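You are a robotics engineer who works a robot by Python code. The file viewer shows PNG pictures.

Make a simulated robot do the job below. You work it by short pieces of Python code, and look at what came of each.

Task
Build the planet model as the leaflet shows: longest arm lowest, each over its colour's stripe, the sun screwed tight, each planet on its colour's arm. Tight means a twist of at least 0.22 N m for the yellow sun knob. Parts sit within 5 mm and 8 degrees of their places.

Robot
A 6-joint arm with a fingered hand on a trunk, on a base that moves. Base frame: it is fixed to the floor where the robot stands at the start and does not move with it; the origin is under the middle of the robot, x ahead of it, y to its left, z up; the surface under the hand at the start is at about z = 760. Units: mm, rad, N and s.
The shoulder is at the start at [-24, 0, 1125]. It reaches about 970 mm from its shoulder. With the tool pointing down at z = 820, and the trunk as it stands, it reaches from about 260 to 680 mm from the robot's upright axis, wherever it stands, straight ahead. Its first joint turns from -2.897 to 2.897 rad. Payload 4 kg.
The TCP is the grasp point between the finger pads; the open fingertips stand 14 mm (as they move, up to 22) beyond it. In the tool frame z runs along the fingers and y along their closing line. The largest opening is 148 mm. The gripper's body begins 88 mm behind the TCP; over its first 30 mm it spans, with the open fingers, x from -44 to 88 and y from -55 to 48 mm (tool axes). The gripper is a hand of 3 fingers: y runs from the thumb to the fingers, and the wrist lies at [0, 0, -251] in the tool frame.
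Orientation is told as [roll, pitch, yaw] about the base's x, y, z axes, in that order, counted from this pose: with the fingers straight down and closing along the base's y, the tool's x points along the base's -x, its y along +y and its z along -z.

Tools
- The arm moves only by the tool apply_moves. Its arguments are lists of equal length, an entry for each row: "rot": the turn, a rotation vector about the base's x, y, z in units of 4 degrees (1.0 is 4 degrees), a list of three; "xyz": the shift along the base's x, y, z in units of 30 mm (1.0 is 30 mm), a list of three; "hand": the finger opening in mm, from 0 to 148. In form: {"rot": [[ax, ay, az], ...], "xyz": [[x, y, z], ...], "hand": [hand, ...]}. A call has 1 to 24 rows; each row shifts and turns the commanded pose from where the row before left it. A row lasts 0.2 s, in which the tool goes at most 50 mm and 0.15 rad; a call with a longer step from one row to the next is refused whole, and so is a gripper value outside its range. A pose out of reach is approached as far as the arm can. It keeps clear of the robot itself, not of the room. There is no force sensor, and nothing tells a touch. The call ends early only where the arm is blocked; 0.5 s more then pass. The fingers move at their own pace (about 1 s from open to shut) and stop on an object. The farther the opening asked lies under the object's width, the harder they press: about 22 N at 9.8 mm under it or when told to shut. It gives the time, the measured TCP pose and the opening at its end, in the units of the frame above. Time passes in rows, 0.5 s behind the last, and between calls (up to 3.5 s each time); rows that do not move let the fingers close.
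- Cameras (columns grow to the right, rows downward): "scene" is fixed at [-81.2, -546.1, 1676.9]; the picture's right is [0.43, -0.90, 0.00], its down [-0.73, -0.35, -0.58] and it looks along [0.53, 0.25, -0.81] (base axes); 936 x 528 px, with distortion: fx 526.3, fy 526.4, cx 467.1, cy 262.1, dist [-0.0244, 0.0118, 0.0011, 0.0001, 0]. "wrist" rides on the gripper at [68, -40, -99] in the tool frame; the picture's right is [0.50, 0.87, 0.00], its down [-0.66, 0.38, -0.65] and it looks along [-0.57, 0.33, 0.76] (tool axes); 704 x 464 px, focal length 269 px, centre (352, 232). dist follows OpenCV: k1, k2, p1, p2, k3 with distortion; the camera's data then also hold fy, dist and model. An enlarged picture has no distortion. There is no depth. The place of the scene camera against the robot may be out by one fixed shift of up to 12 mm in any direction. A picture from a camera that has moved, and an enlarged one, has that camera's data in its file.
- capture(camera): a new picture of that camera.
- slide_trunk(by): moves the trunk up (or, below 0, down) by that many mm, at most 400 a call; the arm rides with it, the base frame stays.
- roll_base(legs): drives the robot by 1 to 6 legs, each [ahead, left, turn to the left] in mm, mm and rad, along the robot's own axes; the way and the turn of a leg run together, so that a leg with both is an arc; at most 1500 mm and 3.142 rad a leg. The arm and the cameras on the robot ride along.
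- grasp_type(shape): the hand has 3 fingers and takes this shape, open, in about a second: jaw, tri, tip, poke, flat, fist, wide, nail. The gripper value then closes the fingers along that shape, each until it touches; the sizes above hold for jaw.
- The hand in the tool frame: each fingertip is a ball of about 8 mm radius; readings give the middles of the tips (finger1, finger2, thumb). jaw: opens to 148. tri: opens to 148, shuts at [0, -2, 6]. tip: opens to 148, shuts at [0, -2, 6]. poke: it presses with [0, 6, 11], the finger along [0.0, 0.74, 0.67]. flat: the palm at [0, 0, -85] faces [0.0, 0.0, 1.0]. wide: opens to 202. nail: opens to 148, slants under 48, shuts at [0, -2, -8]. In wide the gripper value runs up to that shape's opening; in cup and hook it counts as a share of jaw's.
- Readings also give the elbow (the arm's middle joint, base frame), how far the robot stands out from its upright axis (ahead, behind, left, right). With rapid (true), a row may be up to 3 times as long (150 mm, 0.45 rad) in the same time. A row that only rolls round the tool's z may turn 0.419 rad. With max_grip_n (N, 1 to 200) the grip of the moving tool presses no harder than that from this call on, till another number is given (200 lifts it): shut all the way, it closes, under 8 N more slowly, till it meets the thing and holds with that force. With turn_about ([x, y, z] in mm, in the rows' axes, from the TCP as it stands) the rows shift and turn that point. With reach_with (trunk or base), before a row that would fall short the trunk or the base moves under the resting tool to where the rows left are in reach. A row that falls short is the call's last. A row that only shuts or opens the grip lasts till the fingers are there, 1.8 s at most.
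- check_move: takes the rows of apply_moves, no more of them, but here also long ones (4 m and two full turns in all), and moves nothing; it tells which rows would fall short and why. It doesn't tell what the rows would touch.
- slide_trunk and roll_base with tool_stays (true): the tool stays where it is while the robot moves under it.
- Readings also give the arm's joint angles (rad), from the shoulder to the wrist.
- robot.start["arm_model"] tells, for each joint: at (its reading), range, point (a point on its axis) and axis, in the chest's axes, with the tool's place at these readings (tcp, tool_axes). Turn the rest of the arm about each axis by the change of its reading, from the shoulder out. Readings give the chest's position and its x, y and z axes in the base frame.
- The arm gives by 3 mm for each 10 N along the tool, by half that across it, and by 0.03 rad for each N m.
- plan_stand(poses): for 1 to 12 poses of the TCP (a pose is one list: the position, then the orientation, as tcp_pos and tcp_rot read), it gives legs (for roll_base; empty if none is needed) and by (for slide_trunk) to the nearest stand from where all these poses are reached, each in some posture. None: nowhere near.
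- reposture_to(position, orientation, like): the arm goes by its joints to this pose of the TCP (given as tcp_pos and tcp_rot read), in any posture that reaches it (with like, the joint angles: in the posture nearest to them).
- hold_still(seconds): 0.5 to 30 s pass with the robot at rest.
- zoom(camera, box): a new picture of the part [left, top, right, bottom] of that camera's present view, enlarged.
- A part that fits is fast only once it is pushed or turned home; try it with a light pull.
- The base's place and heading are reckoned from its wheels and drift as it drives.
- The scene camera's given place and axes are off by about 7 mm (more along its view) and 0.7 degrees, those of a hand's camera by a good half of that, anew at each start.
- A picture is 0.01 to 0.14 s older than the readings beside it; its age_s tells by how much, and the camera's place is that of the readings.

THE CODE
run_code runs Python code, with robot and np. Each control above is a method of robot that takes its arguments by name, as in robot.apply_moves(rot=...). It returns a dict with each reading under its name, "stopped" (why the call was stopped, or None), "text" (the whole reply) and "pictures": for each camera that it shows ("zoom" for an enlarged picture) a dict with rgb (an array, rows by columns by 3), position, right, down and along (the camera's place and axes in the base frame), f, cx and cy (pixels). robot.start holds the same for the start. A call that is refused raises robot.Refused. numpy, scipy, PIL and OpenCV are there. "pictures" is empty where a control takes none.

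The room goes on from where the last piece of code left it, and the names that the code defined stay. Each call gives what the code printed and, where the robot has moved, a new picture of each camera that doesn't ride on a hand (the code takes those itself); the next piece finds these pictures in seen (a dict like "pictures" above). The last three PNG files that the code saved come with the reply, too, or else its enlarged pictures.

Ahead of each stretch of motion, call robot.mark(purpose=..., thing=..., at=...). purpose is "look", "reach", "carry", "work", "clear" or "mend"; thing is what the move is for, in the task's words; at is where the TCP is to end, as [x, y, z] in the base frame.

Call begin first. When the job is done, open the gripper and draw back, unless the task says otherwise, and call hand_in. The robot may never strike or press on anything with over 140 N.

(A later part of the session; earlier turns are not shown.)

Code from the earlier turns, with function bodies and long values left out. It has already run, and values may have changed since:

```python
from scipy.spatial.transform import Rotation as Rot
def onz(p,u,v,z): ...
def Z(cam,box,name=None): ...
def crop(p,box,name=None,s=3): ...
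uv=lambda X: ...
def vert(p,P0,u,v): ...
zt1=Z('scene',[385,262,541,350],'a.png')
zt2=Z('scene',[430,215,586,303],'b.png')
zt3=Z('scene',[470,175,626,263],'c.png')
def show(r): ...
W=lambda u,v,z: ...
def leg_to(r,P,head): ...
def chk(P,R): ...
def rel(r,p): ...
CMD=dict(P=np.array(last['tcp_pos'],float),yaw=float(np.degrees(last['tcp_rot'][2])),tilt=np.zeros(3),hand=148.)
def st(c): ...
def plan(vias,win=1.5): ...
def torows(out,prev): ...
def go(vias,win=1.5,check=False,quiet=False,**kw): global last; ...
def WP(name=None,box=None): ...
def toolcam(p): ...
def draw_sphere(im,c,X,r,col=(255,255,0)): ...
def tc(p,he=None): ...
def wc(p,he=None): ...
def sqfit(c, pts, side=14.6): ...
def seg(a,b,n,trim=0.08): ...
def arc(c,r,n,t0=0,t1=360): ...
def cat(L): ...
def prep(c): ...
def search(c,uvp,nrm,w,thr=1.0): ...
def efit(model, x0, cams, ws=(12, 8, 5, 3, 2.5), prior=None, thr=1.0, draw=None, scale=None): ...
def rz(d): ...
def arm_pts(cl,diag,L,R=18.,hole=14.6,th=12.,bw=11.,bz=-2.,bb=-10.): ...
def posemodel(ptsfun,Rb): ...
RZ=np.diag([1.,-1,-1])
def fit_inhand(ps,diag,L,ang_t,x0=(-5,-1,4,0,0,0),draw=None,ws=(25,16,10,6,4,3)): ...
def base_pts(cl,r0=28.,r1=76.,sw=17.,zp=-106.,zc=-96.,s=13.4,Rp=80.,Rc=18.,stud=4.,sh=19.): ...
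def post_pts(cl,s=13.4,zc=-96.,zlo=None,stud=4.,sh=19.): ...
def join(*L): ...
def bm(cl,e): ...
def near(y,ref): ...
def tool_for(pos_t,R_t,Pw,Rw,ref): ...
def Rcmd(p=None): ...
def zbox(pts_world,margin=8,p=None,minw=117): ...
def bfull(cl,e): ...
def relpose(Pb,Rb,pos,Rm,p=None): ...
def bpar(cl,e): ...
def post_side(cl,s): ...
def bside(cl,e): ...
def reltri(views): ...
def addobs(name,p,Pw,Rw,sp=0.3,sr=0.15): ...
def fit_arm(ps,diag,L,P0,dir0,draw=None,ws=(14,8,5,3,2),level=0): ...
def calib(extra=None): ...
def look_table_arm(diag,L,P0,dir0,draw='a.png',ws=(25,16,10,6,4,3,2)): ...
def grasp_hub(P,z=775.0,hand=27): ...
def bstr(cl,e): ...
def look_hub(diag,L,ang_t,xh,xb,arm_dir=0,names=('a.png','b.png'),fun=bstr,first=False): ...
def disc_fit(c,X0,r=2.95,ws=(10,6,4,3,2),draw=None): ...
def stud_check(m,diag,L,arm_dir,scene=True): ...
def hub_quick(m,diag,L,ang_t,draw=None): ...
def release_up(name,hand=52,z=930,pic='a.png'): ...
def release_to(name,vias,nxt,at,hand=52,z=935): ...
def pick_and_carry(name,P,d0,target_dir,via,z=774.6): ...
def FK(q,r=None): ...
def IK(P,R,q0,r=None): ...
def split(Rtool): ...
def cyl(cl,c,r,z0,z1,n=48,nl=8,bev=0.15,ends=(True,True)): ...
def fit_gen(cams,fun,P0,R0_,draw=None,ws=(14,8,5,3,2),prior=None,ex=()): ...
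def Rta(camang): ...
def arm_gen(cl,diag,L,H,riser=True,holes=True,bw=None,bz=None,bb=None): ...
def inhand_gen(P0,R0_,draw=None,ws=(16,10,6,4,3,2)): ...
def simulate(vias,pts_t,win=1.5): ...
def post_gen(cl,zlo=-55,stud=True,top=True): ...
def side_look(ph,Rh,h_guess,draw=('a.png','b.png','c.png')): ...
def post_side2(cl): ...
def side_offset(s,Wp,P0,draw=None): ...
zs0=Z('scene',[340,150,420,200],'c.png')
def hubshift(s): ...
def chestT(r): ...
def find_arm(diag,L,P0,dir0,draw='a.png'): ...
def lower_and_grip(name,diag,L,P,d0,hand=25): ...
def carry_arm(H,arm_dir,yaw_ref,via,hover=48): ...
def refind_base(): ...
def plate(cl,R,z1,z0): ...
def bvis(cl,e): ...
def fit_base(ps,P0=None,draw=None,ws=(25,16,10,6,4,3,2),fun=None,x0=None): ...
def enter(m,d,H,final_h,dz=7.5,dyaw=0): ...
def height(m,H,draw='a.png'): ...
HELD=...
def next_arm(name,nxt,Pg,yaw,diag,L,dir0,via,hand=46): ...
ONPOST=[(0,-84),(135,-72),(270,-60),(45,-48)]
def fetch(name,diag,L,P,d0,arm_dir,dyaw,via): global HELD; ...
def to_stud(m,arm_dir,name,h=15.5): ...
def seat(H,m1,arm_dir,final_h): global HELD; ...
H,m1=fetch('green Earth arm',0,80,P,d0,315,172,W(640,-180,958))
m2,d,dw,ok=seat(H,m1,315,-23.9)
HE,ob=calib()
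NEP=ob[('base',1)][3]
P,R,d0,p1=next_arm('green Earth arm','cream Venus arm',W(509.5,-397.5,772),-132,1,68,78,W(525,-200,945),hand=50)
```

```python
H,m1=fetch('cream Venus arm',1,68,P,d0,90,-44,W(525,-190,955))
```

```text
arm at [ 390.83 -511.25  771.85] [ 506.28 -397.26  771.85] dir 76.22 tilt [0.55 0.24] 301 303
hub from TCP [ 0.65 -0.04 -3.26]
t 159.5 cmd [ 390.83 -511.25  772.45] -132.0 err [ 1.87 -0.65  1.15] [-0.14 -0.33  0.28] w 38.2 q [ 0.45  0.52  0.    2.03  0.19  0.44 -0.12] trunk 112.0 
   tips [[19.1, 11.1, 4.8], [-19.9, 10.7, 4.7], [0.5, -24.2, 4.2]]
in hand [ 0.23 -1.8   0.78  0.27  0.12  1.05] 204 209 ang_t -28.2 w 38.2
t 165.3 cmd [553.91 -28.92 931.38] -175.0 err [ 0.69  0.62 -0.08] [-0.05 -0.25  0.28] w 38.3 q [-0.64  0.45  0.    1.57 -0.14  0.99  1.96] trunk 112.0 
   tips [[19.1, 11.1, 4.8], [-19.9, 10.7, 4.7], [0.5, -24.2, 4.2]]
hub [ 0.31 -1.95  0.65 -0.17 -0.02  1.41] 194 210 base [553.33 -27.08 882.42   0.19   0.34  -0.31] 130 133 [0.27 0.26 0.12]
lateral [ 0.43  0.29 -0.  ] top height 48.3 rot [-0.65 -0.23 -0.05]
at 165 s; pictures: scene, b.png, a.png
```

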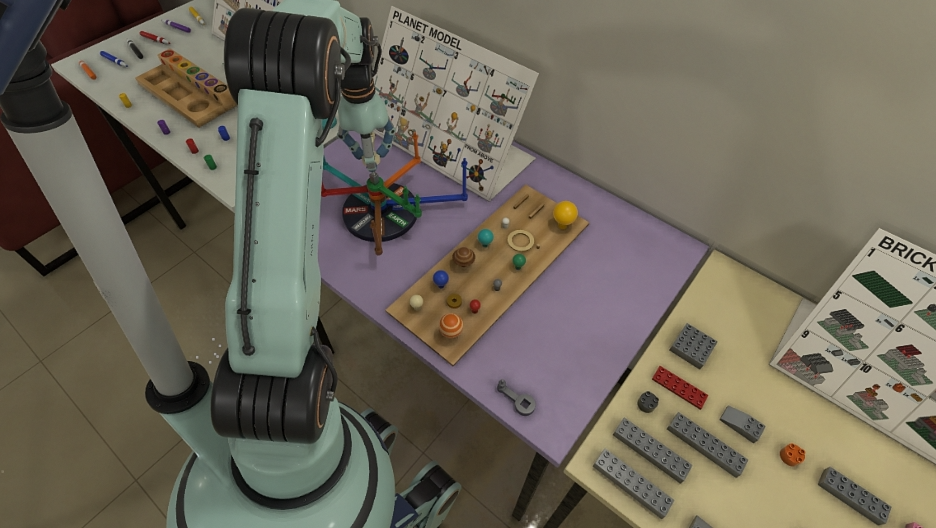

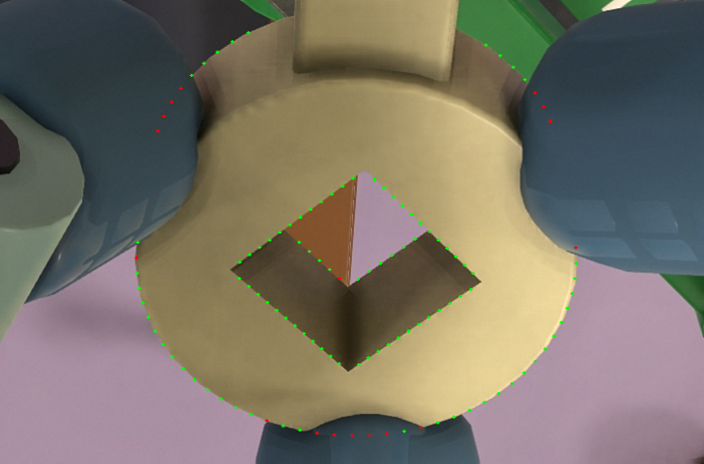

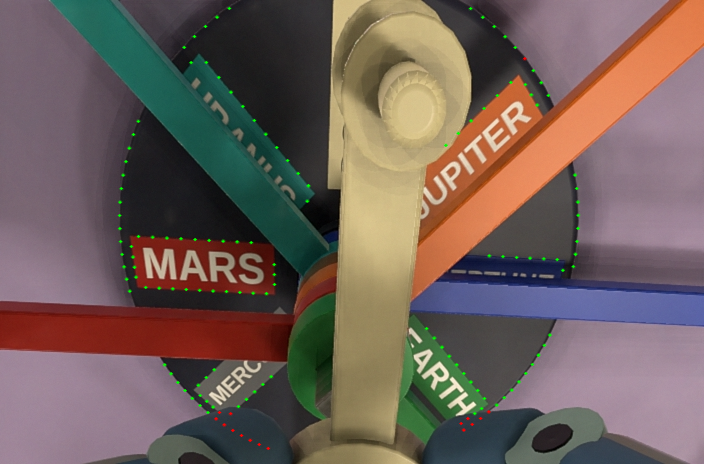

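```python
def seat(H,m1,arm_dir,final_h,scene=True):
    global HELD
    addobs('base',m1['pics'][0],m1['Pb'],m1['Rb'],0.3,0.3)
    to_stud(m1,arm_dir,H['name']); HELD=[(arm_dir,15)]
    m2=look_hub(H['diag'],H['L'],H['ang_t'],m1['xh'],m1['xb'],arm_dir,names=(None,None))
    addobs('base',m2['pics'][0],m2['Pb'],m2['Rb'],0.3,0.3)
    dw=stud_check(m2,H['diag'],H['L'],arm_dir,scene=False); d=stud_check(m2,H['diag'],H['L'],arm_dir) if scene else dw-0.1*rz(NEP+arm_dir)[:,0]
    if np.linalg.norm((d-dw)[:2])>0.45 or np.linalg.norm((dw-m2['lat'])[:2])>1.2: print('measures disagree'); return m2,d,dw,False
    _,Rw=relpose(m2['Pb'],m2['Rb'],m2['pos'],m2['Rm']); dy=-np.degrees(Rot.from_matrix(Rw@(m2['Rb']@rz(arm_dir)).T).as_rotvec())[2]
    d=(2*d+dw)/3
    h,ok=enter(m2,d,H,final_h,dyaw=dy*0.7)
    if ok:
        rest=final_h-h
        go(([dict(d=[0,0,rest+6],v=12)] if rest<-10 else [])+[dict(d=[0,0,(-6 if rest<-10 else rest)-1.0],v=3.5)],win=1,quiet=True)
        HELD=[(arm_dir,final_h)]; h=height(m2,H,'c.png'); Z('scene',[325,140,425,240],'a.png')
    return m2,d,dw,ok
m2,d,dw,ok=seat(H,m1,90,-11.9,scene=False); print(ok)
```

```text
hub [ 0.32 -1.98  0.6  -0.07  0.18  1.53] 190 210 base [552.86 -27.33 882.34   0.46   0.21  -0.25] 113 118 [0.28 0.24 0.11]
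lateral [0.42 0.4  0.  ] top height 15.63 rot [-0.15 -0.06 -0.18]
wrist-only hub-stud [ 0.55  0.27 -3.57] r 2.99 39
in-hand shift [ 0.01 -0.08 -0.3   0.34  1.2  -0.22] height 8.91 base [552.78 -27.64 881.86   0.59   0.15  -0.15] 106 116 z err 1.4
expected 8.13
in-hand shift [-0.05 -0.08 -0.5   0.41  1.68 -0.11] height -11.96 base [553.37 -27.57 881.13   0.46   0.42  -0.15] 108 112 z err 1.9
True
at 169 s; pictures: scene, b.png, c.png, a.png
```

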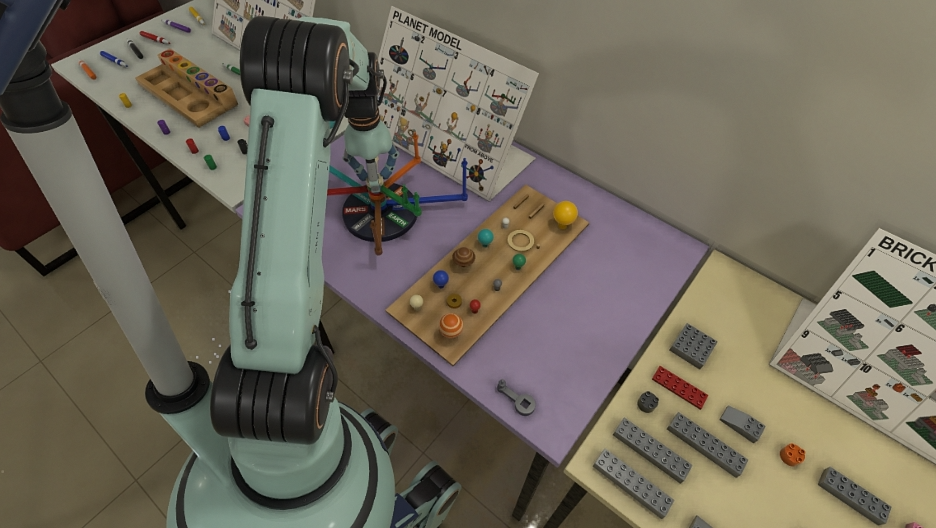

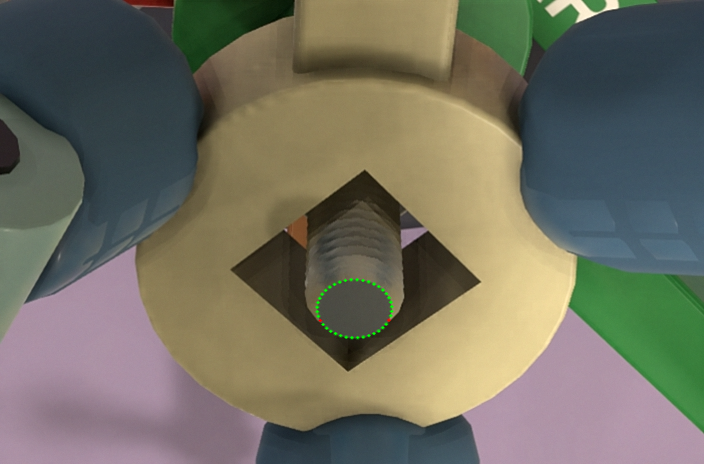

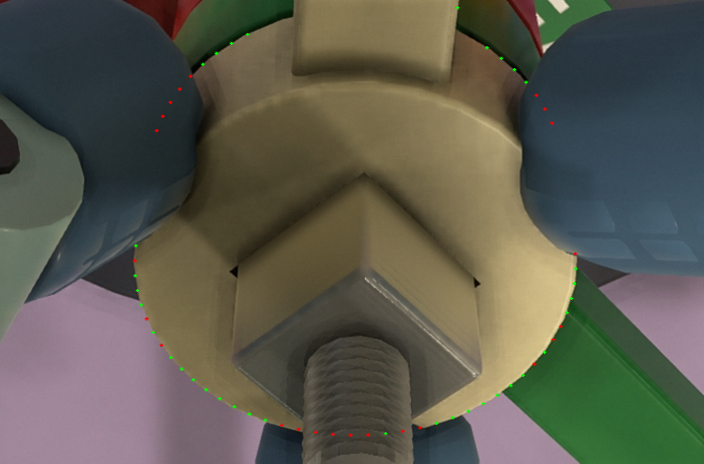

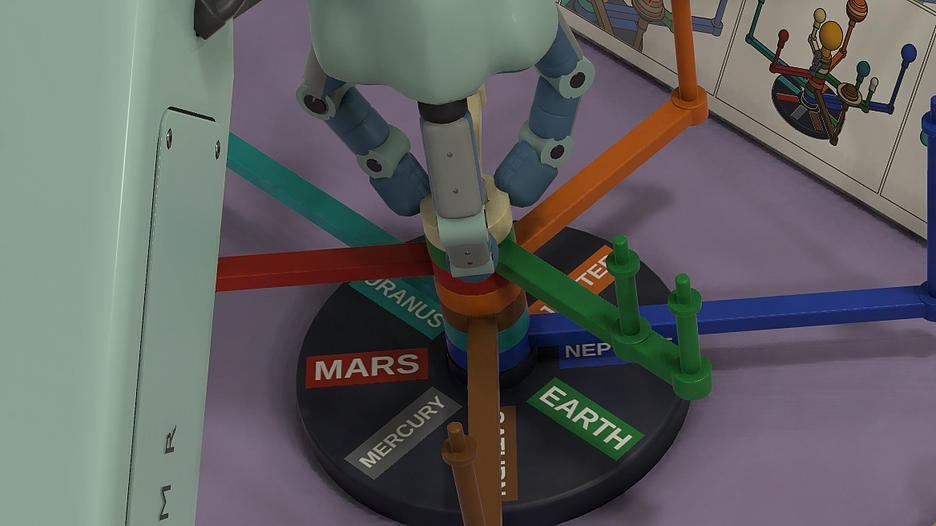

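```python
ONPOST.append((90,-12))
P,R,d0,p1=next_arm('cream Venus arm','grey Mercury arm',W(389,-409,772),-134,0,46,76,W(490,-190,945),hand=50)
```

```text
t 174.8 cmd [ 274.35 -493.29  812.  ] -134.0 err [ 0.75 -0.31  1.9 ] [0.   0.   0.21] w 49.8 q [ 0.63  0.3   0.    2.35  0.3   0.37 -0.37] trunk 112.0 
   tips [[28.9, 15.9, 6.6], [-27.8, 16.7, 5.5], [-0.1, -33.0, 5.8]]
arm at [ 274.43 -494.55  772.01] [ 389.39 -410.2   772.01] dir 76.32 tilt [ 0.21 -0.3 ] 233 272
at 175 s; pictures: scene, c.png, a.png
```

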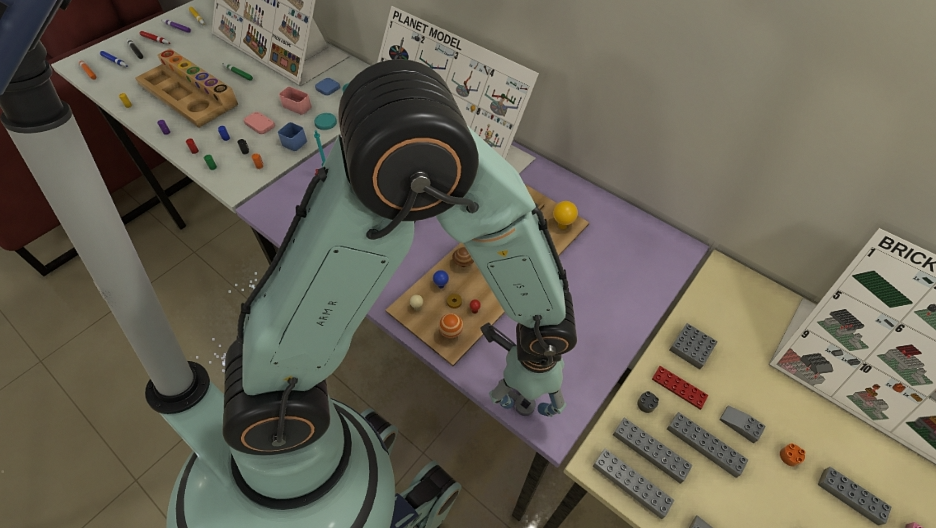

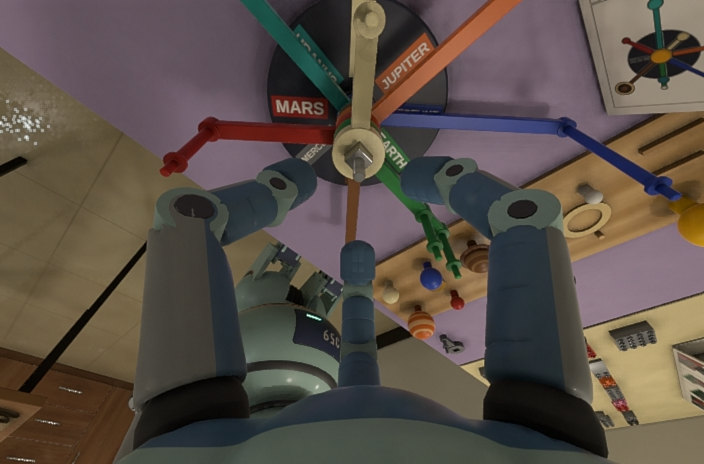

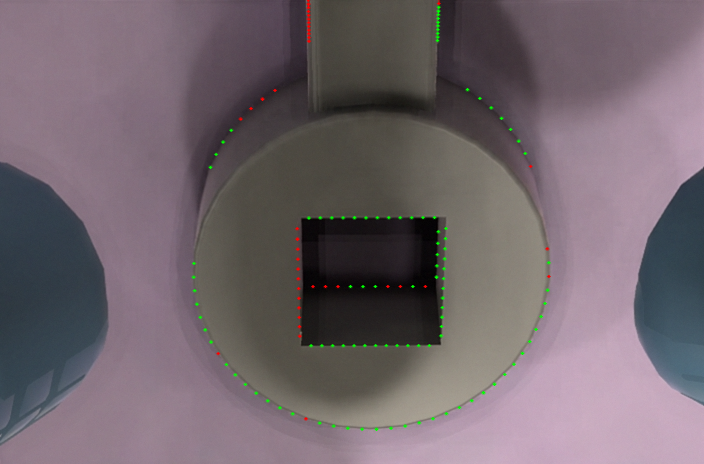

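```python
_arm_pts=arm_pts
def arm_pts(cl,diag,L,**kw):
    P,T,v=_arm_pts(cl,diag,L,**kw)
    if L<70:
        v=v.copy(); k=np.arange(72); v[-72:]&=(k%4==0)
    return P,T,v
H,m1=fetch('grey Mercury arm',0,46,P,d0,225,91,W(480,-190,955))
```

```text
arm at [ 274.34 -494.51  772.3 ] [ 389.3  -410.19  772.3 ] dir 76.34 tilt [ 0.13 -0.02] 205 226
hub from TCP [-0.09  0.03 -3.71]
t 177.7 cmd [ 274.34 -494.51  772.9 ] -134.0 err [ 1.66 -0.89  1.8 ] [-0.08 -0.08  0.21] w 34.4 q [ 0.62  0.41  0.    2.34  0.41  0.26 -0.48] trunk 112.0 
   tips [[20.2, 10.1, 5.2], [-20.8, 10.9, 4.9], [0.3, -23.4, 4.6]]
in hand [ 0.37 -0.27  0.88  0.02 -0.36 -0.77] 151 161 ang_t -30.3 w 34.7
t 183.7 cmd [554.44 -27.18 931.47] -43.9 err [ 2.16 -0.32  0.53] [ 0.22  0.08 -0.03] w 34.9 q [-0.64  0.45  0.    1.56 -0.11  0.99 -0.34] trunk 112.0 
   tips [[20.2, 10.1, 5.2], [-20.1, 11.3, 5.1], [0.0, -21.7, 4.3]]
hub [ 0.13  0.16  0.74  0.43 -0.23 -0.94] 152 161 base [552.94 -27.21 882.46  -0.14   0.01   0.03] 124 128 [0.2  0.24 0.11]
lateral [ 1.5   0.12 -0.  ] top height 48.27 rot [-0.07  0.37  0.15]
at 184 s; pictures: scene, b.png, a.png
```

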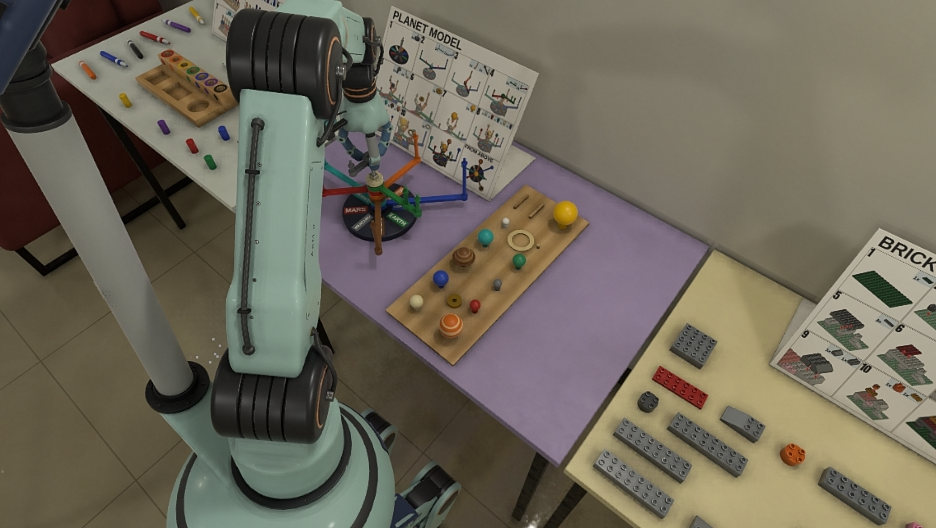

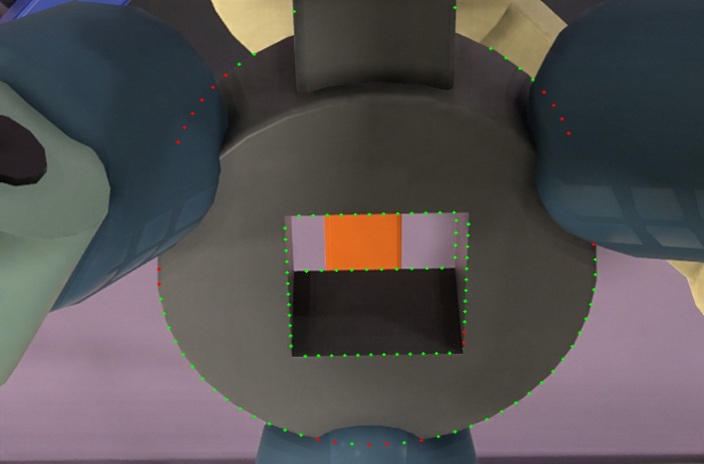

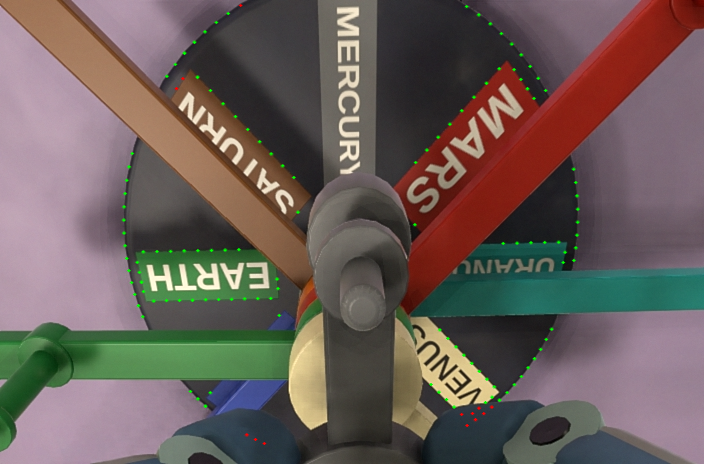

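```python
m2,d,dw,ok=seat(H,m1,225,0.1,scene=False); print(ok)
```

```text
hub [ 0.13  0.25  0.75  0.59  0.01 -1.11] 138 158 base [553.43 -27.67 882.68  -0.32   0.22  -0.14] 120 128 [0.33 0.26 0.12]
lateral [-0.48  0.44 -0.  ] top height 15.27 rot [0.24 0.07 0.33]
wrist-only hub-stud [-0.4   0.35 -3.93] r 3.0 35
in-hand shift [ 0.11 -0.01 -0.17  0.06  0.26  0.13] height 8.49 base [553.95 -27.16 882.12  -0.37   0.47  -0.36] 112 120 z err 0.9
expected 7.77
in-hand shift [ 0.75 -0.23 -0.54 -0.65 -1.08 -0.34] height -0.34 base [553.11 -27.57 881.93  -0.14   0.04  -0.29] 113 125 z err 0.9
True
at 188 s; pictures: scene, b.png, c.png, a.png
```

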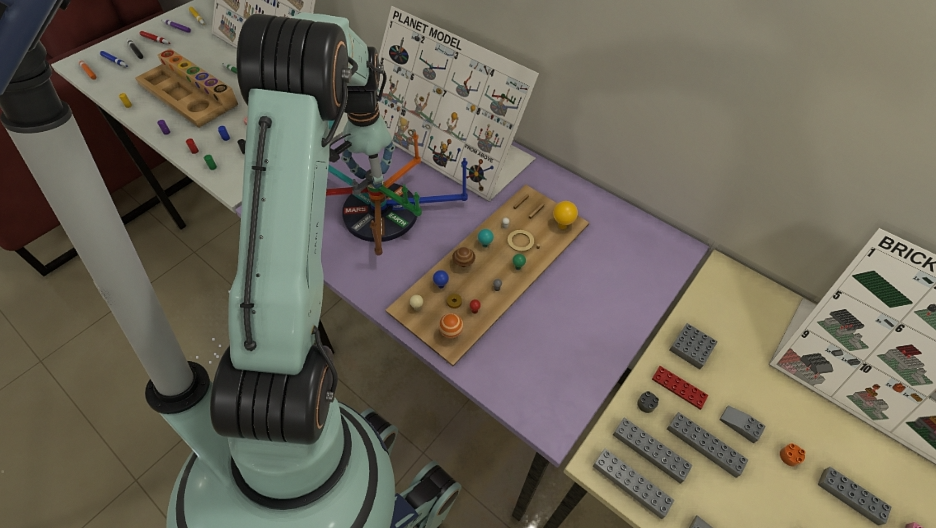

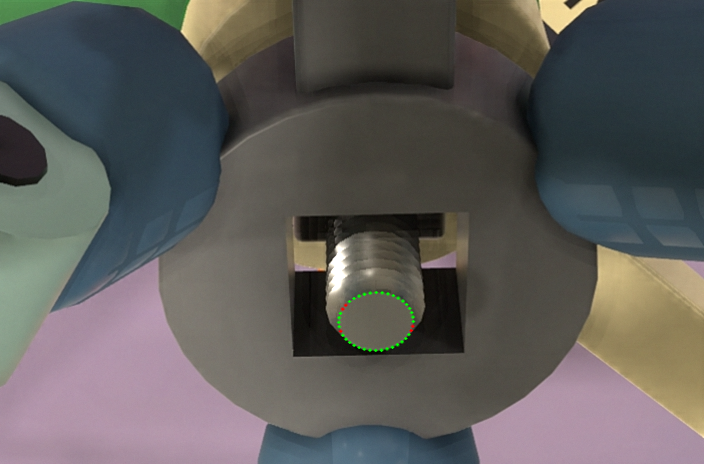

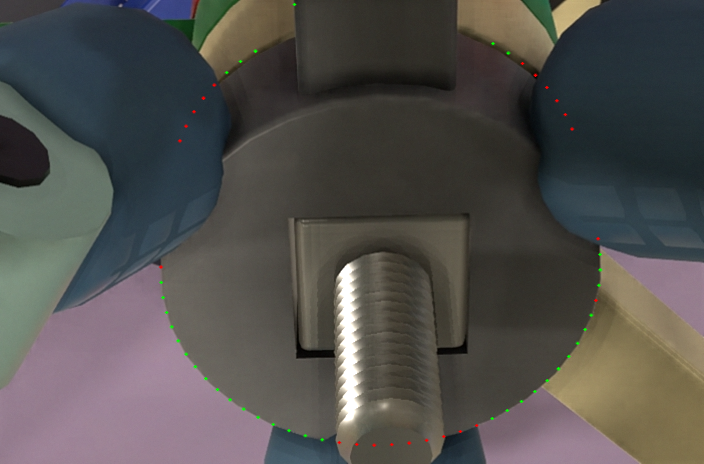

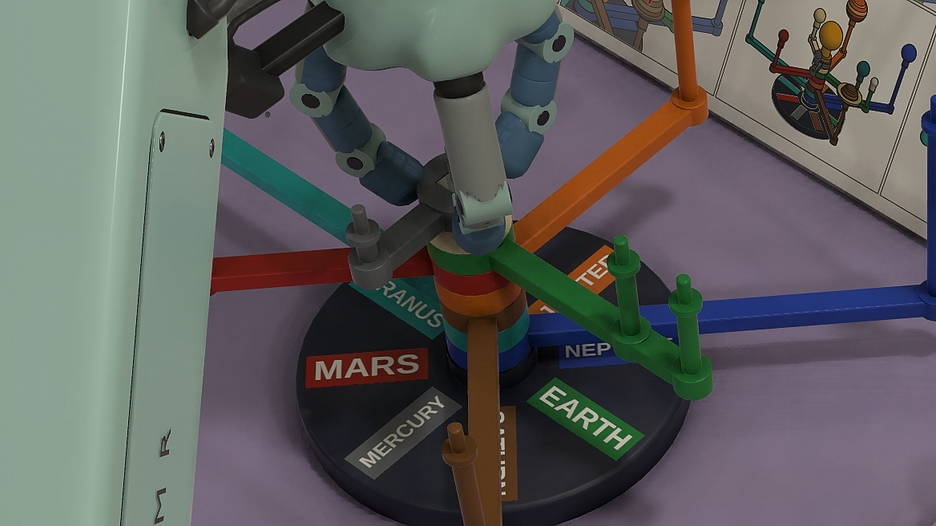

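```python
ONPOST.append((225,0)); HELD=[]
HE,ob=calib(); POST=ob[('base',1)][:3].copy(); NEP=ob[('base',1)][3]; print(POST,NEP)
SD=np.array([W(573.1,-466.4,772)-W(567.23,-468.96,772),W(450.4,-420.5,772)-W(444.89,-420.69,772),W(733.4,-458.9,772)-W(728.43,-462.59,772),W(506.3,-397.3,772)-W(503.91,-398.39,772),W(389.3,-410.2,772)-W(385.92,-410.06,772)]).mean(0); print(SD, POST-onz(zs0,386.2,181.3,901.8))
TR={}
for n,p_,c,w,b in [('Venus',zt1,(190,236),79,(195,277)),('Neptune',zt1,(335,96),94,(338,143)),('Mars',zt1,(540,257),67,(538,293)),('Mercury',zt1,(675,126),52,(672,159)),('Uranus',zt2,(334,130),94,(330,180)),('Earth',zt2,(534,271),80,(527,314)),('Moon',zt2,(454,37),44,(451,68)),('Sun',zt3,(572,226),144,(553,306)),('Jupiter',zt1,(395,379),146,None),('Saturn',zt2,(204,243),108,(203,297))]:
    if b: Pb_=onz(p_,*b,766); hh=vert(p_,Pb_,*c)[0]
    else: hh=34
    C=onz(p_,*c,766+hh); D=w*((C-p_['position'])@p_['along'])/p_['f']; TR[n]=dict(C=C+SD,D=D); print(n,uv(C+SD),'height',round(hh,1),'dia',round(D,1))
for n,p_,c,w,z in [('washer',zt1,(416,226),91,774),('ring',zt2,(544,149),160,770),('ring in',zt2,(544,149),107,770)]:
    C=onz(p_,*c,z); D=w*((C-p_['position'])@p_['along'])/p_['f']; TR[n]=dict(C=C+SD,D=D); print(n,uv(C+SD),round(D,1))
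crop(zt1,(360,175,480,290),'a.png',6); crop(zt2,(450,75,680,230),'b.png',4); crop(zt2,(125,180,285,325),'c.png',5);
```

```text
HE [ 2.63 -4.22 -4.52 -0.05 -0.64  0.18] rms 0.7714103708915685
[553.48 -27.21 882.53] -57.907708544788065
[4.65 0.32 0.  ] [ -5.12  -3.07 -19.27]
Venus [ 414.1  -125.05  792.2 ] height 26.2 dia 26.0
Neptune [ 484.86 -126.28  795.03] height 29.0 dia 31.8
Mars [ 482.93 -217.49  789.28] height 23.3 dia 22.0
Mercury [ 553.47 -218.94  786.62] height 20.6 dia 17.6
Uranus [ 626.03 -129.51  795.42] height 29.4 dia 33.7
Earth [ 623.77 -220.52  792.11] height 26.1 dia 27.8
Moon [ 696.25 -130.82  784.02] height 18.0 dia 16.3
Sun [ 778.91 -229.36  811.72] height 45.7 dia 52.5
Jupiter [ 413.79 -214.67  800.  ] height 34 dia 46.2
Saturn [ 555.99 -127.48  798.39] height 32.4 dia 37.6
washer [ 472.87 -172.08  774.  ] 30.6
ring [ 684.67 -182.23  770.  ] 58.7
ring in [ 684.67 -182.23  770.  ] 39.3
at 188 s; pictures: a.png, b.png, c.png
```

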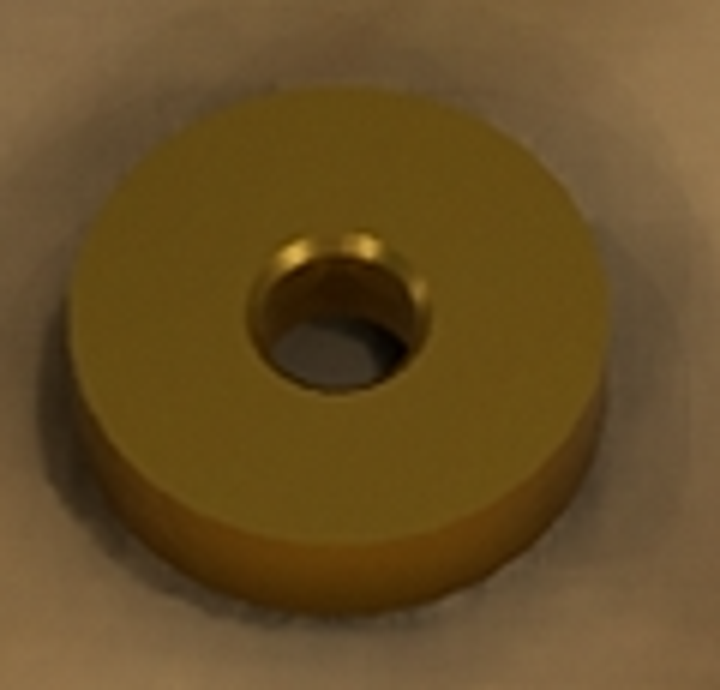

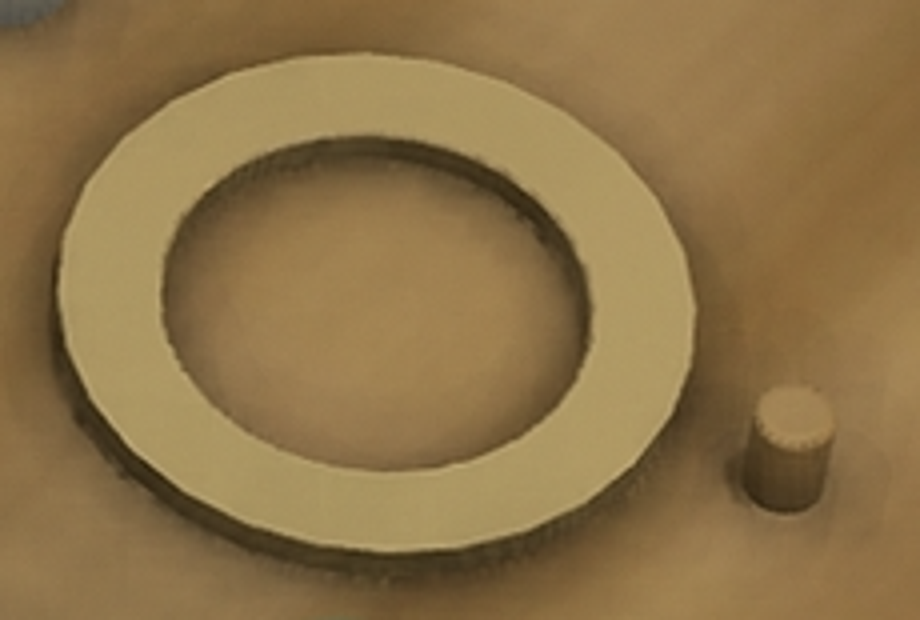

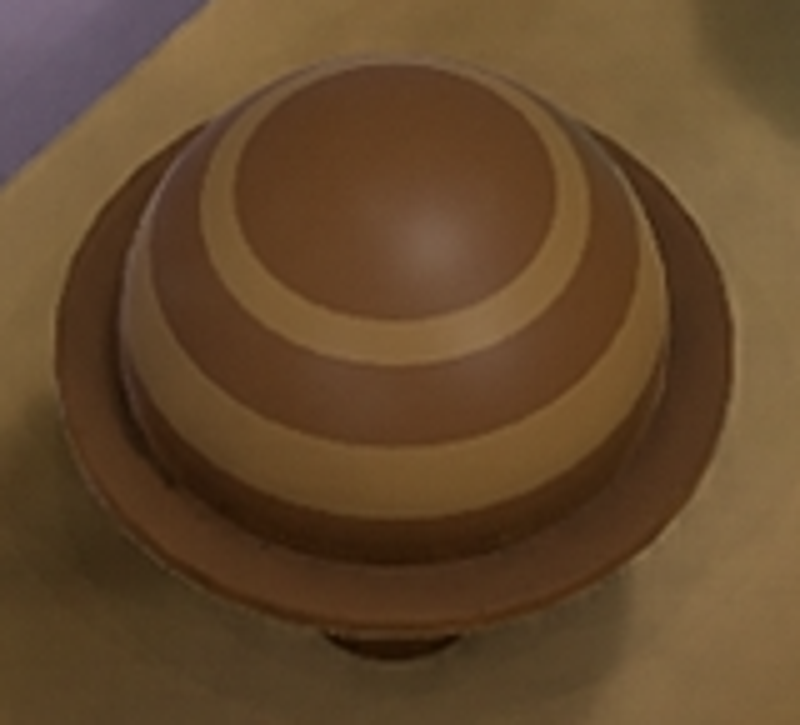

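```python
robot.mark(purpose='clear',thing='grey Mercury arm',at=[POST[0],POST[1],948])
go([dict(hand=48,n=2),dict(n=0.4),dict(d=[0,0,20],v=20),dict(P=[POST[0],POST[1],948],tilt=np.zeros(3),v=35)],win=1,quiet=True)
W20=WP('c.png'); W20a=WP(None,[235,60,470,215]); Wpegs=[WP(None,b) for b in ([0,0,352,232],[352,0,704,232],[176,0,528,232])]
Pw=W(471,-173,774)
robot.mark(purpose='reach',thing='gold washer',at=[Pw[0],Pw[1],780])
last=robot.grasp_type(shape='nail'); show(last); CMD['hand']=148.
go([dict(P=W(490,-120,945),hand=60,yaw=-39),dict(P=[Pw[0],Pw[1],890],hand=42,yaw=-37.5),dict(P=[Pw[0],Pw[1],842],v=26)],win=2)
W21=WP('a.png'); Z('scene',[380,200,560,370],'b.png');
```

```text
t 190.6 tcp [554.3 -28.6 948.8] rot [  0.06   0.06 -43.95] w 140.9 stop None
   q [-0.64  0.42  0.    1.55 -0.12  1.02 -0.33] base [81.5, -241.9, -0.231] trunk [-205.0, 112.0] tips [[70.0, 41.4, 6.3], [-70.9, 40.5, 7.0], [0.3, -81.5, 5.9]]
t 193.6 cmd [ 412.77 -285.3   842.  ] -37.5 err [ 1.03 -1.6   1.2 ] [0.16 0.31 0.09] w 44.2 q [-0.08  0.22  0.    2.27 -0.03  0.48 -1.04] trunk 112.0 
   tips [[22.9, 13.1, -9.8], [-23.1, 12.8, -9.3], [0.3, -31.0, -6.9]]
at 194 s; pictures: scene, c.png, a.png, b.png
```

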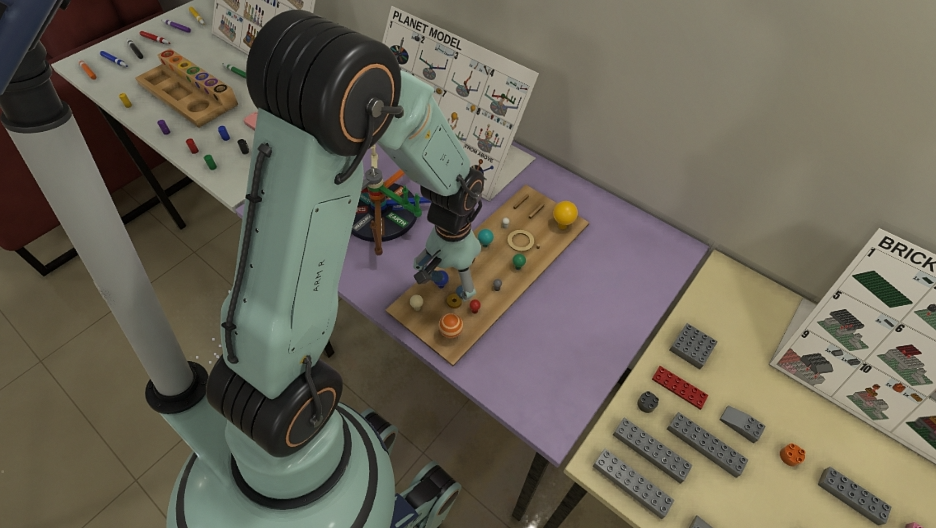

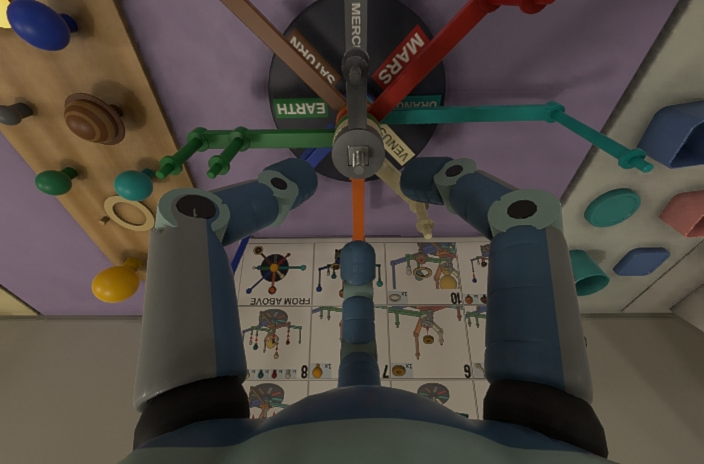

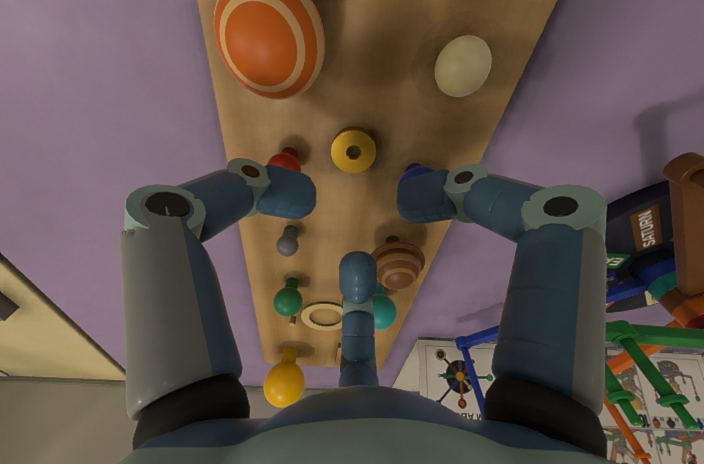

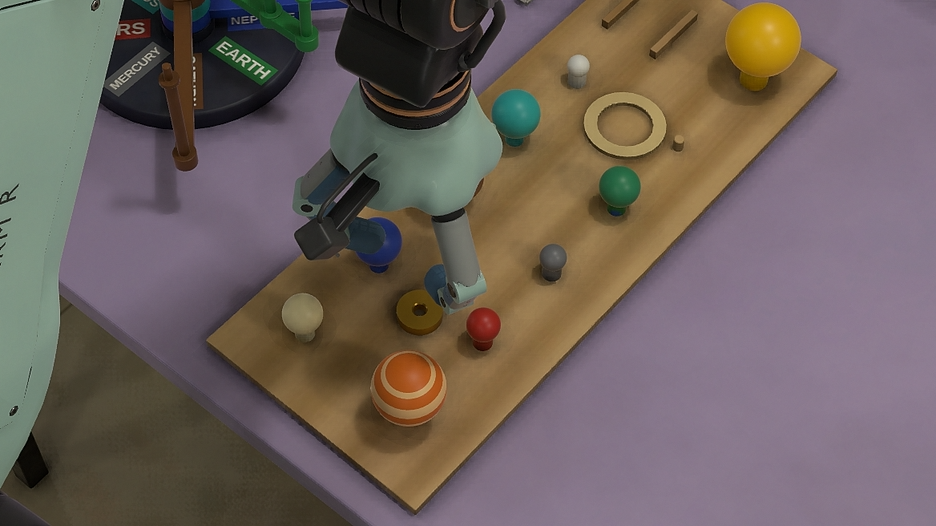

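```python
Wn=WP('a.png',[230,140,480,305]); Ww=WP(None,[295,112,412,189]); Z('scene',[425,255,495,315],'c.png')
def washer_pts(cl,R=15.,th=8.,rh=4.4,rc=5.2):
    P,T,v=cyl(cl,(0,0),R,-th,0,60,4,bev=0.05); a=arc([0,0,0],R,60); rad=a[0]/R
    top=(a[0],a[1],((cl-a[0])*rad).sum(1)>0.1*np.linalg.norm(cl))
    h=arc([0,0,0],rc,24)
    return join((P,T,v),top,(h[0],h[1],np.ones(24,bool)))
X0=onz(wc(W21),353,152,774)
Pw,Rw_,x,info=fit_gen([wc(Ww)],lambda cl,e:washer_pts(cl,15,e[0],rc=e[1]),X0,np.eye(3),ex=[8,5],draw=['b.png'],ws=(12,8,5,3,2),prior=lambda x:x[3:6]*3); print(x,info,uv(Pw))
def sph_pts(c,X,r,n=60):
    d=X-c['position']; L=np.linalg.norm(d); d=d/L; a=np.cross(d,c['right']); a/=np.linalg.norm(a); b=np.cross(d,a)
    t=np.linspace(0,2*np.pi,n,endpoint=False); rr=r*np.sqrt(1-(r/L)**2); e=np.outer(np.cos(t),a)+np.outer(np.sin(t),b)
    return X-d*r*r/L+rr*e,np.outer(-np.sin(t),a)+np.outer(np.cos(t),b),e
def fit_sph(cams,X0,r,ws=(12,8,5,3,2),draw=None,zprior=0,freer=False):
    def model(x,c):
        P,T,e=sph_pts(c,x[:3],x[3]); return P,T,np.ones(len(P),bool)
    x,info=efit(model,np.r_[X0,r],cams,ws=ws,draw=draw,prior=lambda x:np.r_[(x[3]-r)*(0.01 if freer else 100),(x[2]-X0[2])*zprior]); return x,info
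for n,px in (('Jupiter',(270,42)),('Venus',(463,66)),('Mars',(285,168)),('Neptune',(420,183)),('Saturn',(398,266)),('Mercury',(287,245)),('Earth',(288,302)),('Sun',(284,385))):
    X0=onz(wc(W21),*px,TR[n]['C'][2]); r=round(TR[n]['D']/2)
    x,info=fit_sph([wc(WP(None,zbox(sph_pts(wc(W21),X0,r)[0],margin=6)))],X0,r,ws=(20,12,8,5,3,2),zprior=0.5); print(n,uv(x[:3]),r,info['inl'],info['n'],'scene',uv(TR[n]['C']))
```

```text
[ 409.86 -287.65  776.48   -0.16   -0.13    0.      7.6     5.17] {'n': 109, 'inl': 108, 'med': 0.21762607792942718, 'sd': array([0.07, 0.02, 0.15, 0.19, 0.18, 0.17, 0.1 , 0.02])} [ 468.78 -176.01  776.48]
Jupiter [ 409.6  -219.15  802.58] 23 39 42 scene [ 413.79 -214.67  800.  ]
Venus [ 410.63 -128.94  791.97] 13 62 62 scene [ 414.1  -125.05  792.2 ]
Mars [ 480.81 -220.21  788.16] 11 30 35 scene [ 482.93 -217.49  789.28]
Neptune [ 480.19 -129.8   791.06] 16 12 19 scene [ 484.86 -126.28  795.03]
Saturn [ 549.27 -131.03  800.84] 19 29 40 scene [ 555.99 -127.48  798.39]
Mercury [ 551.13 -220.79  787.02] 9 59 60 scene [ 553.47 -218.94  786.62]
Earth [ 622.03 -221.59  793.69] 14 60 62 scene [ 623.77 -220.52  792.11]
Sun [ 776.99 -227.98  814.7 ] 26 50 60 scene [ 778.91 -229.36  811.72]
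at 194 s; pictures: a.png, c.png, b.png
```

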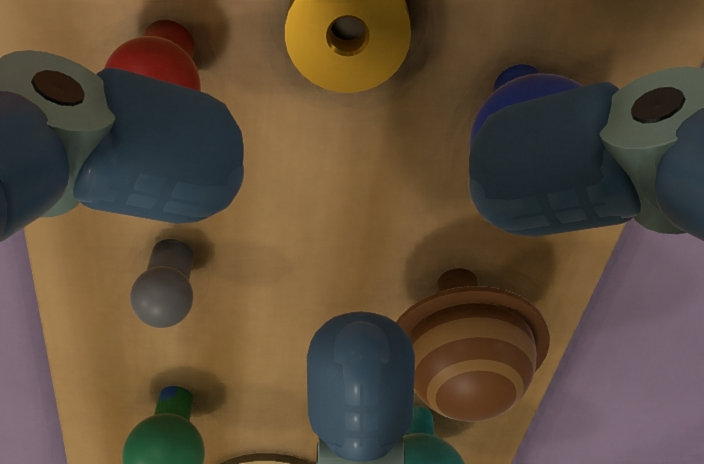

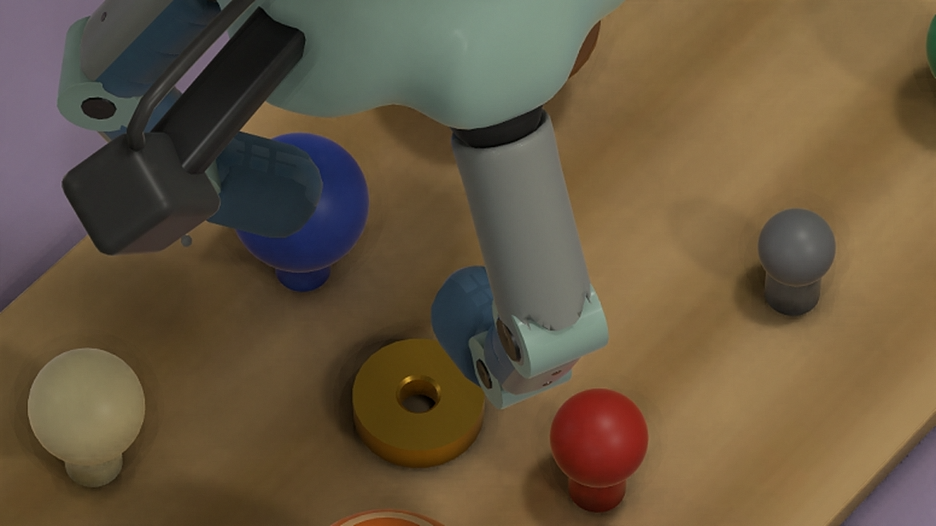

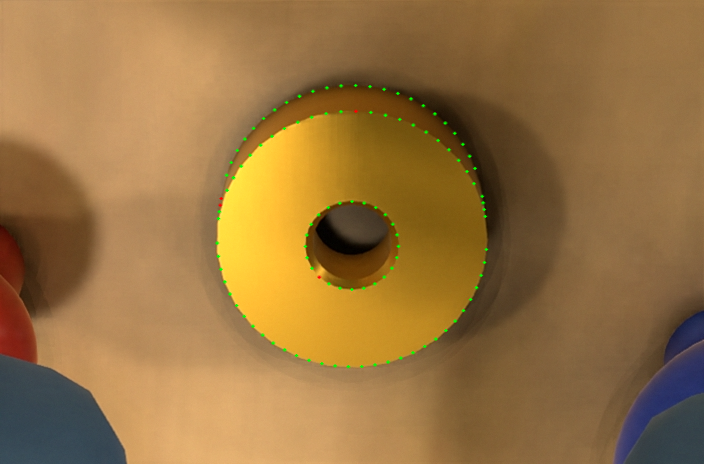

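```python
WTH=7.8
def look_washer(X0,frame='w',draw='a.png',ws=(14,8,5,3,2),prior=3):
    if frame=='w': p=WP(None,zbox([X0+[18,18,0],X0+[-18,18,0],X0+[18,-18,-8],X0+[-18,-18,-8]],margin=3)); c=wc(p); Rb=np.eye(3)
    else: p=WP(None,[297,172,414,249]); c=tc(p); Rb=RZ
    P,R,x,info=fit_gen([c],lambda cl,e:washer_pts(cl,15,WTH,rc=5.17),X0,Rb,draw=[draw],ws=ws,prior=lambda x:np.r_[x[3:5]*prior,x[5]*5]); print('washer',x,info['inl'],info['n']); return P,R,p
robot.mark(purpose='reach',thing='gold washer',at=[Pw[0],Pw[1],766])
go([dict(P=[Pw[0],Pw[1],820],v=14),dict(P=[Pw[0],Pw[1],775],v=13)],win=1.2)
Pw2,_,_=look_washer(Pw); print(Pw2-CMD['P'])
WP('b.png'); Z('scene',[405,255,505,345],'c.png');
```

```text
t 195.4 cmd [ 409.86 -287.65  775.  ] -37.5 err [ 0.34 -0.95  1.1 ] [0.12 0.34 0.09] w 40.6 q [-0.07  0.4   0.    2.28 -0.04  0.29 -1.03] trunk 112.0 
   tips [[25.7, 14.1, -7.9], [-25.1, 14.5, -8.3], [-0.3, -28.7, -8.7]]
washer [ 409.61 -287.6   776.21   -0.03   -0.45   -0.  ] 107 109
[-0.25  0.06  1.21]
at 195 s; pictures: scene, a.png, b.png, c.png
```

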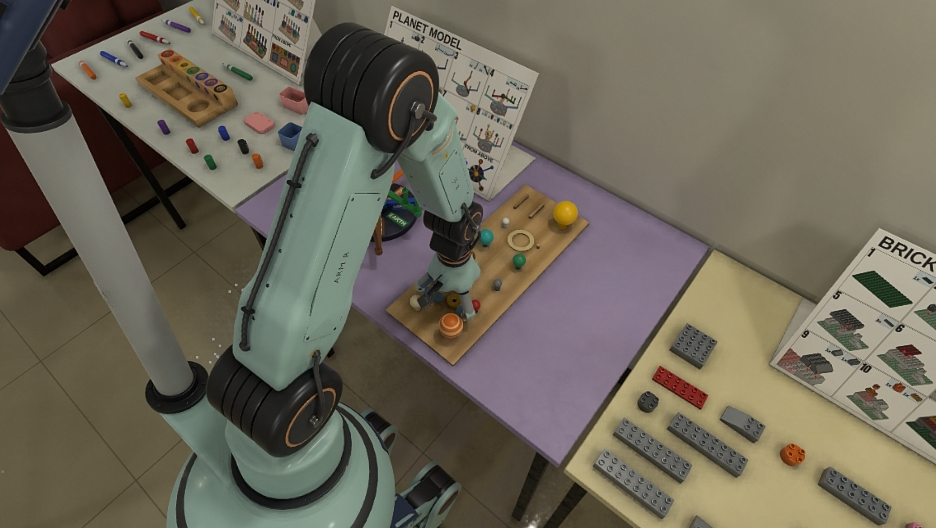

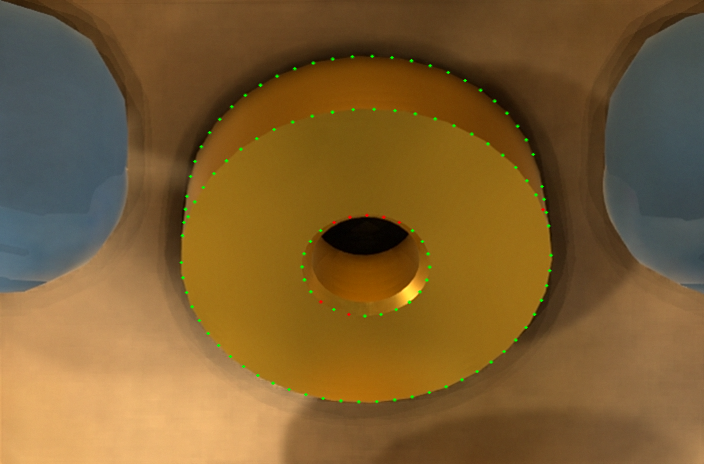

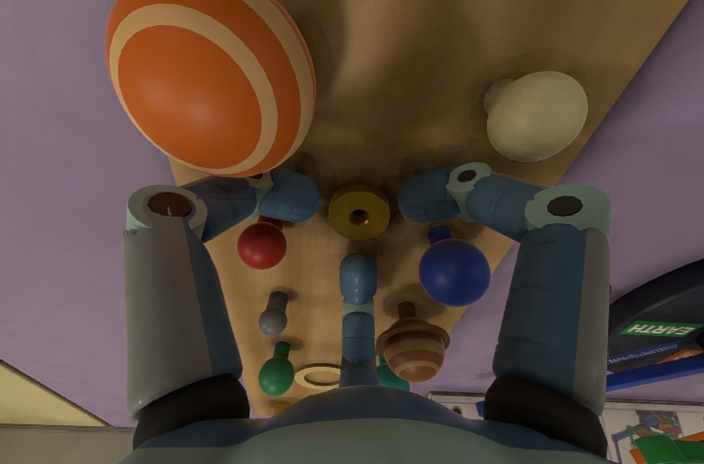

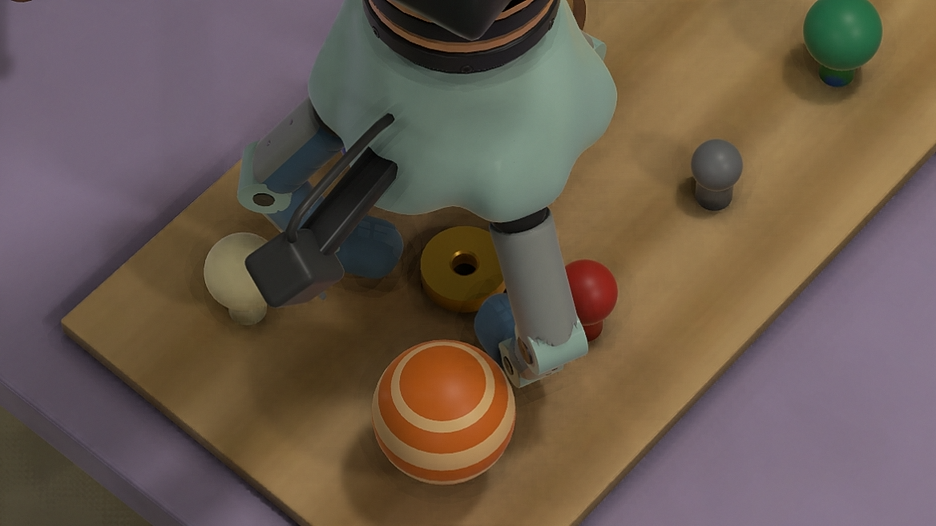

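```python
go([dict(P=[Pw2[0],Pw2[1],766.6],v=4),dict(n=0.8)],win=1)
Pw3,_,_=look_washer(Pw2,draw='a.png'); print(Pw3-CMD['P'])
go([dict(hand=0,n=0.01)],win=0.5,max_grip_n=8)
Pw3,_,_=look_washer(Pw2,draw='a.png'); print(Pw3-CMD['P'])
robot.mark(purpose='carry',thing='gold washer',at=(POST+[0,0,10]).tolist())
go([dict(d=[0,0,24],v=8)],win=0.6)
pw,Rwh,_=look_washer(np.array([0,0,-9.]),'t',draw='b.png',ws=(25,16,10,6,4,3),prior=0.1)
WP('c.png');
```

```text
t 196.2 cmd [ 409.61 -287.6   766.6 ] -37.5 err [-0.01 -0.8   1.4 ] [0.09 0.22 0.09] w 40.6 q [-0.07  0.42  0.    2.28 -0.04  0.27 -1.03] trunk 112.0 
   tips [[25.7, 14.1, -7.9], [-25.1, 14.5, -8.3], [-0.3, -28.7, -8.7]]
washer [ 409.   -287.53  775.97   -0.04   -0.43   -0.  ] 107 112
[-0.61  0.07  9.37]
t 197.7 cmd [ 409.61 -287.6   766.6 ] -37.5 err [-0.21 -0.7   1.2 ] [0.16 0.31 0.09] w 27.2 q [-0.07  0.42  0.    2.28 -0.04  0.27 -1.03] trunk 112.0 
   tips [[17.0, 10.7, -9.5], [-16.8, 9.6, -8.9], [-0.2, -21.6, -8.2]]
washer [ 408.73 -288.22  777.01    1.84   -1.51   -0.  ] 74 80
[-0.88 -0.62 10.41]
t 198.9 cmd [ 409.61 -287.6   790.6 ] -37.5 err [-0.11 -0.4   0.7 ] [0.09 0.22 0.09] w 27.1 q [-0.07  0.35  0.    2.28 -0.04  0.33 -1.04] trunk 112.0 
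   tips [[17.0, 10.7, -9.5], [-16.8, 9.6, -8.9], [-0.2, -20.4, -9.0]]
washer [  0.17  -0.85 -10.19  -1.77  -0.38  -0.  ] 68 73
at 199 s; pictures: scene, a.png, b.png, c.png
```

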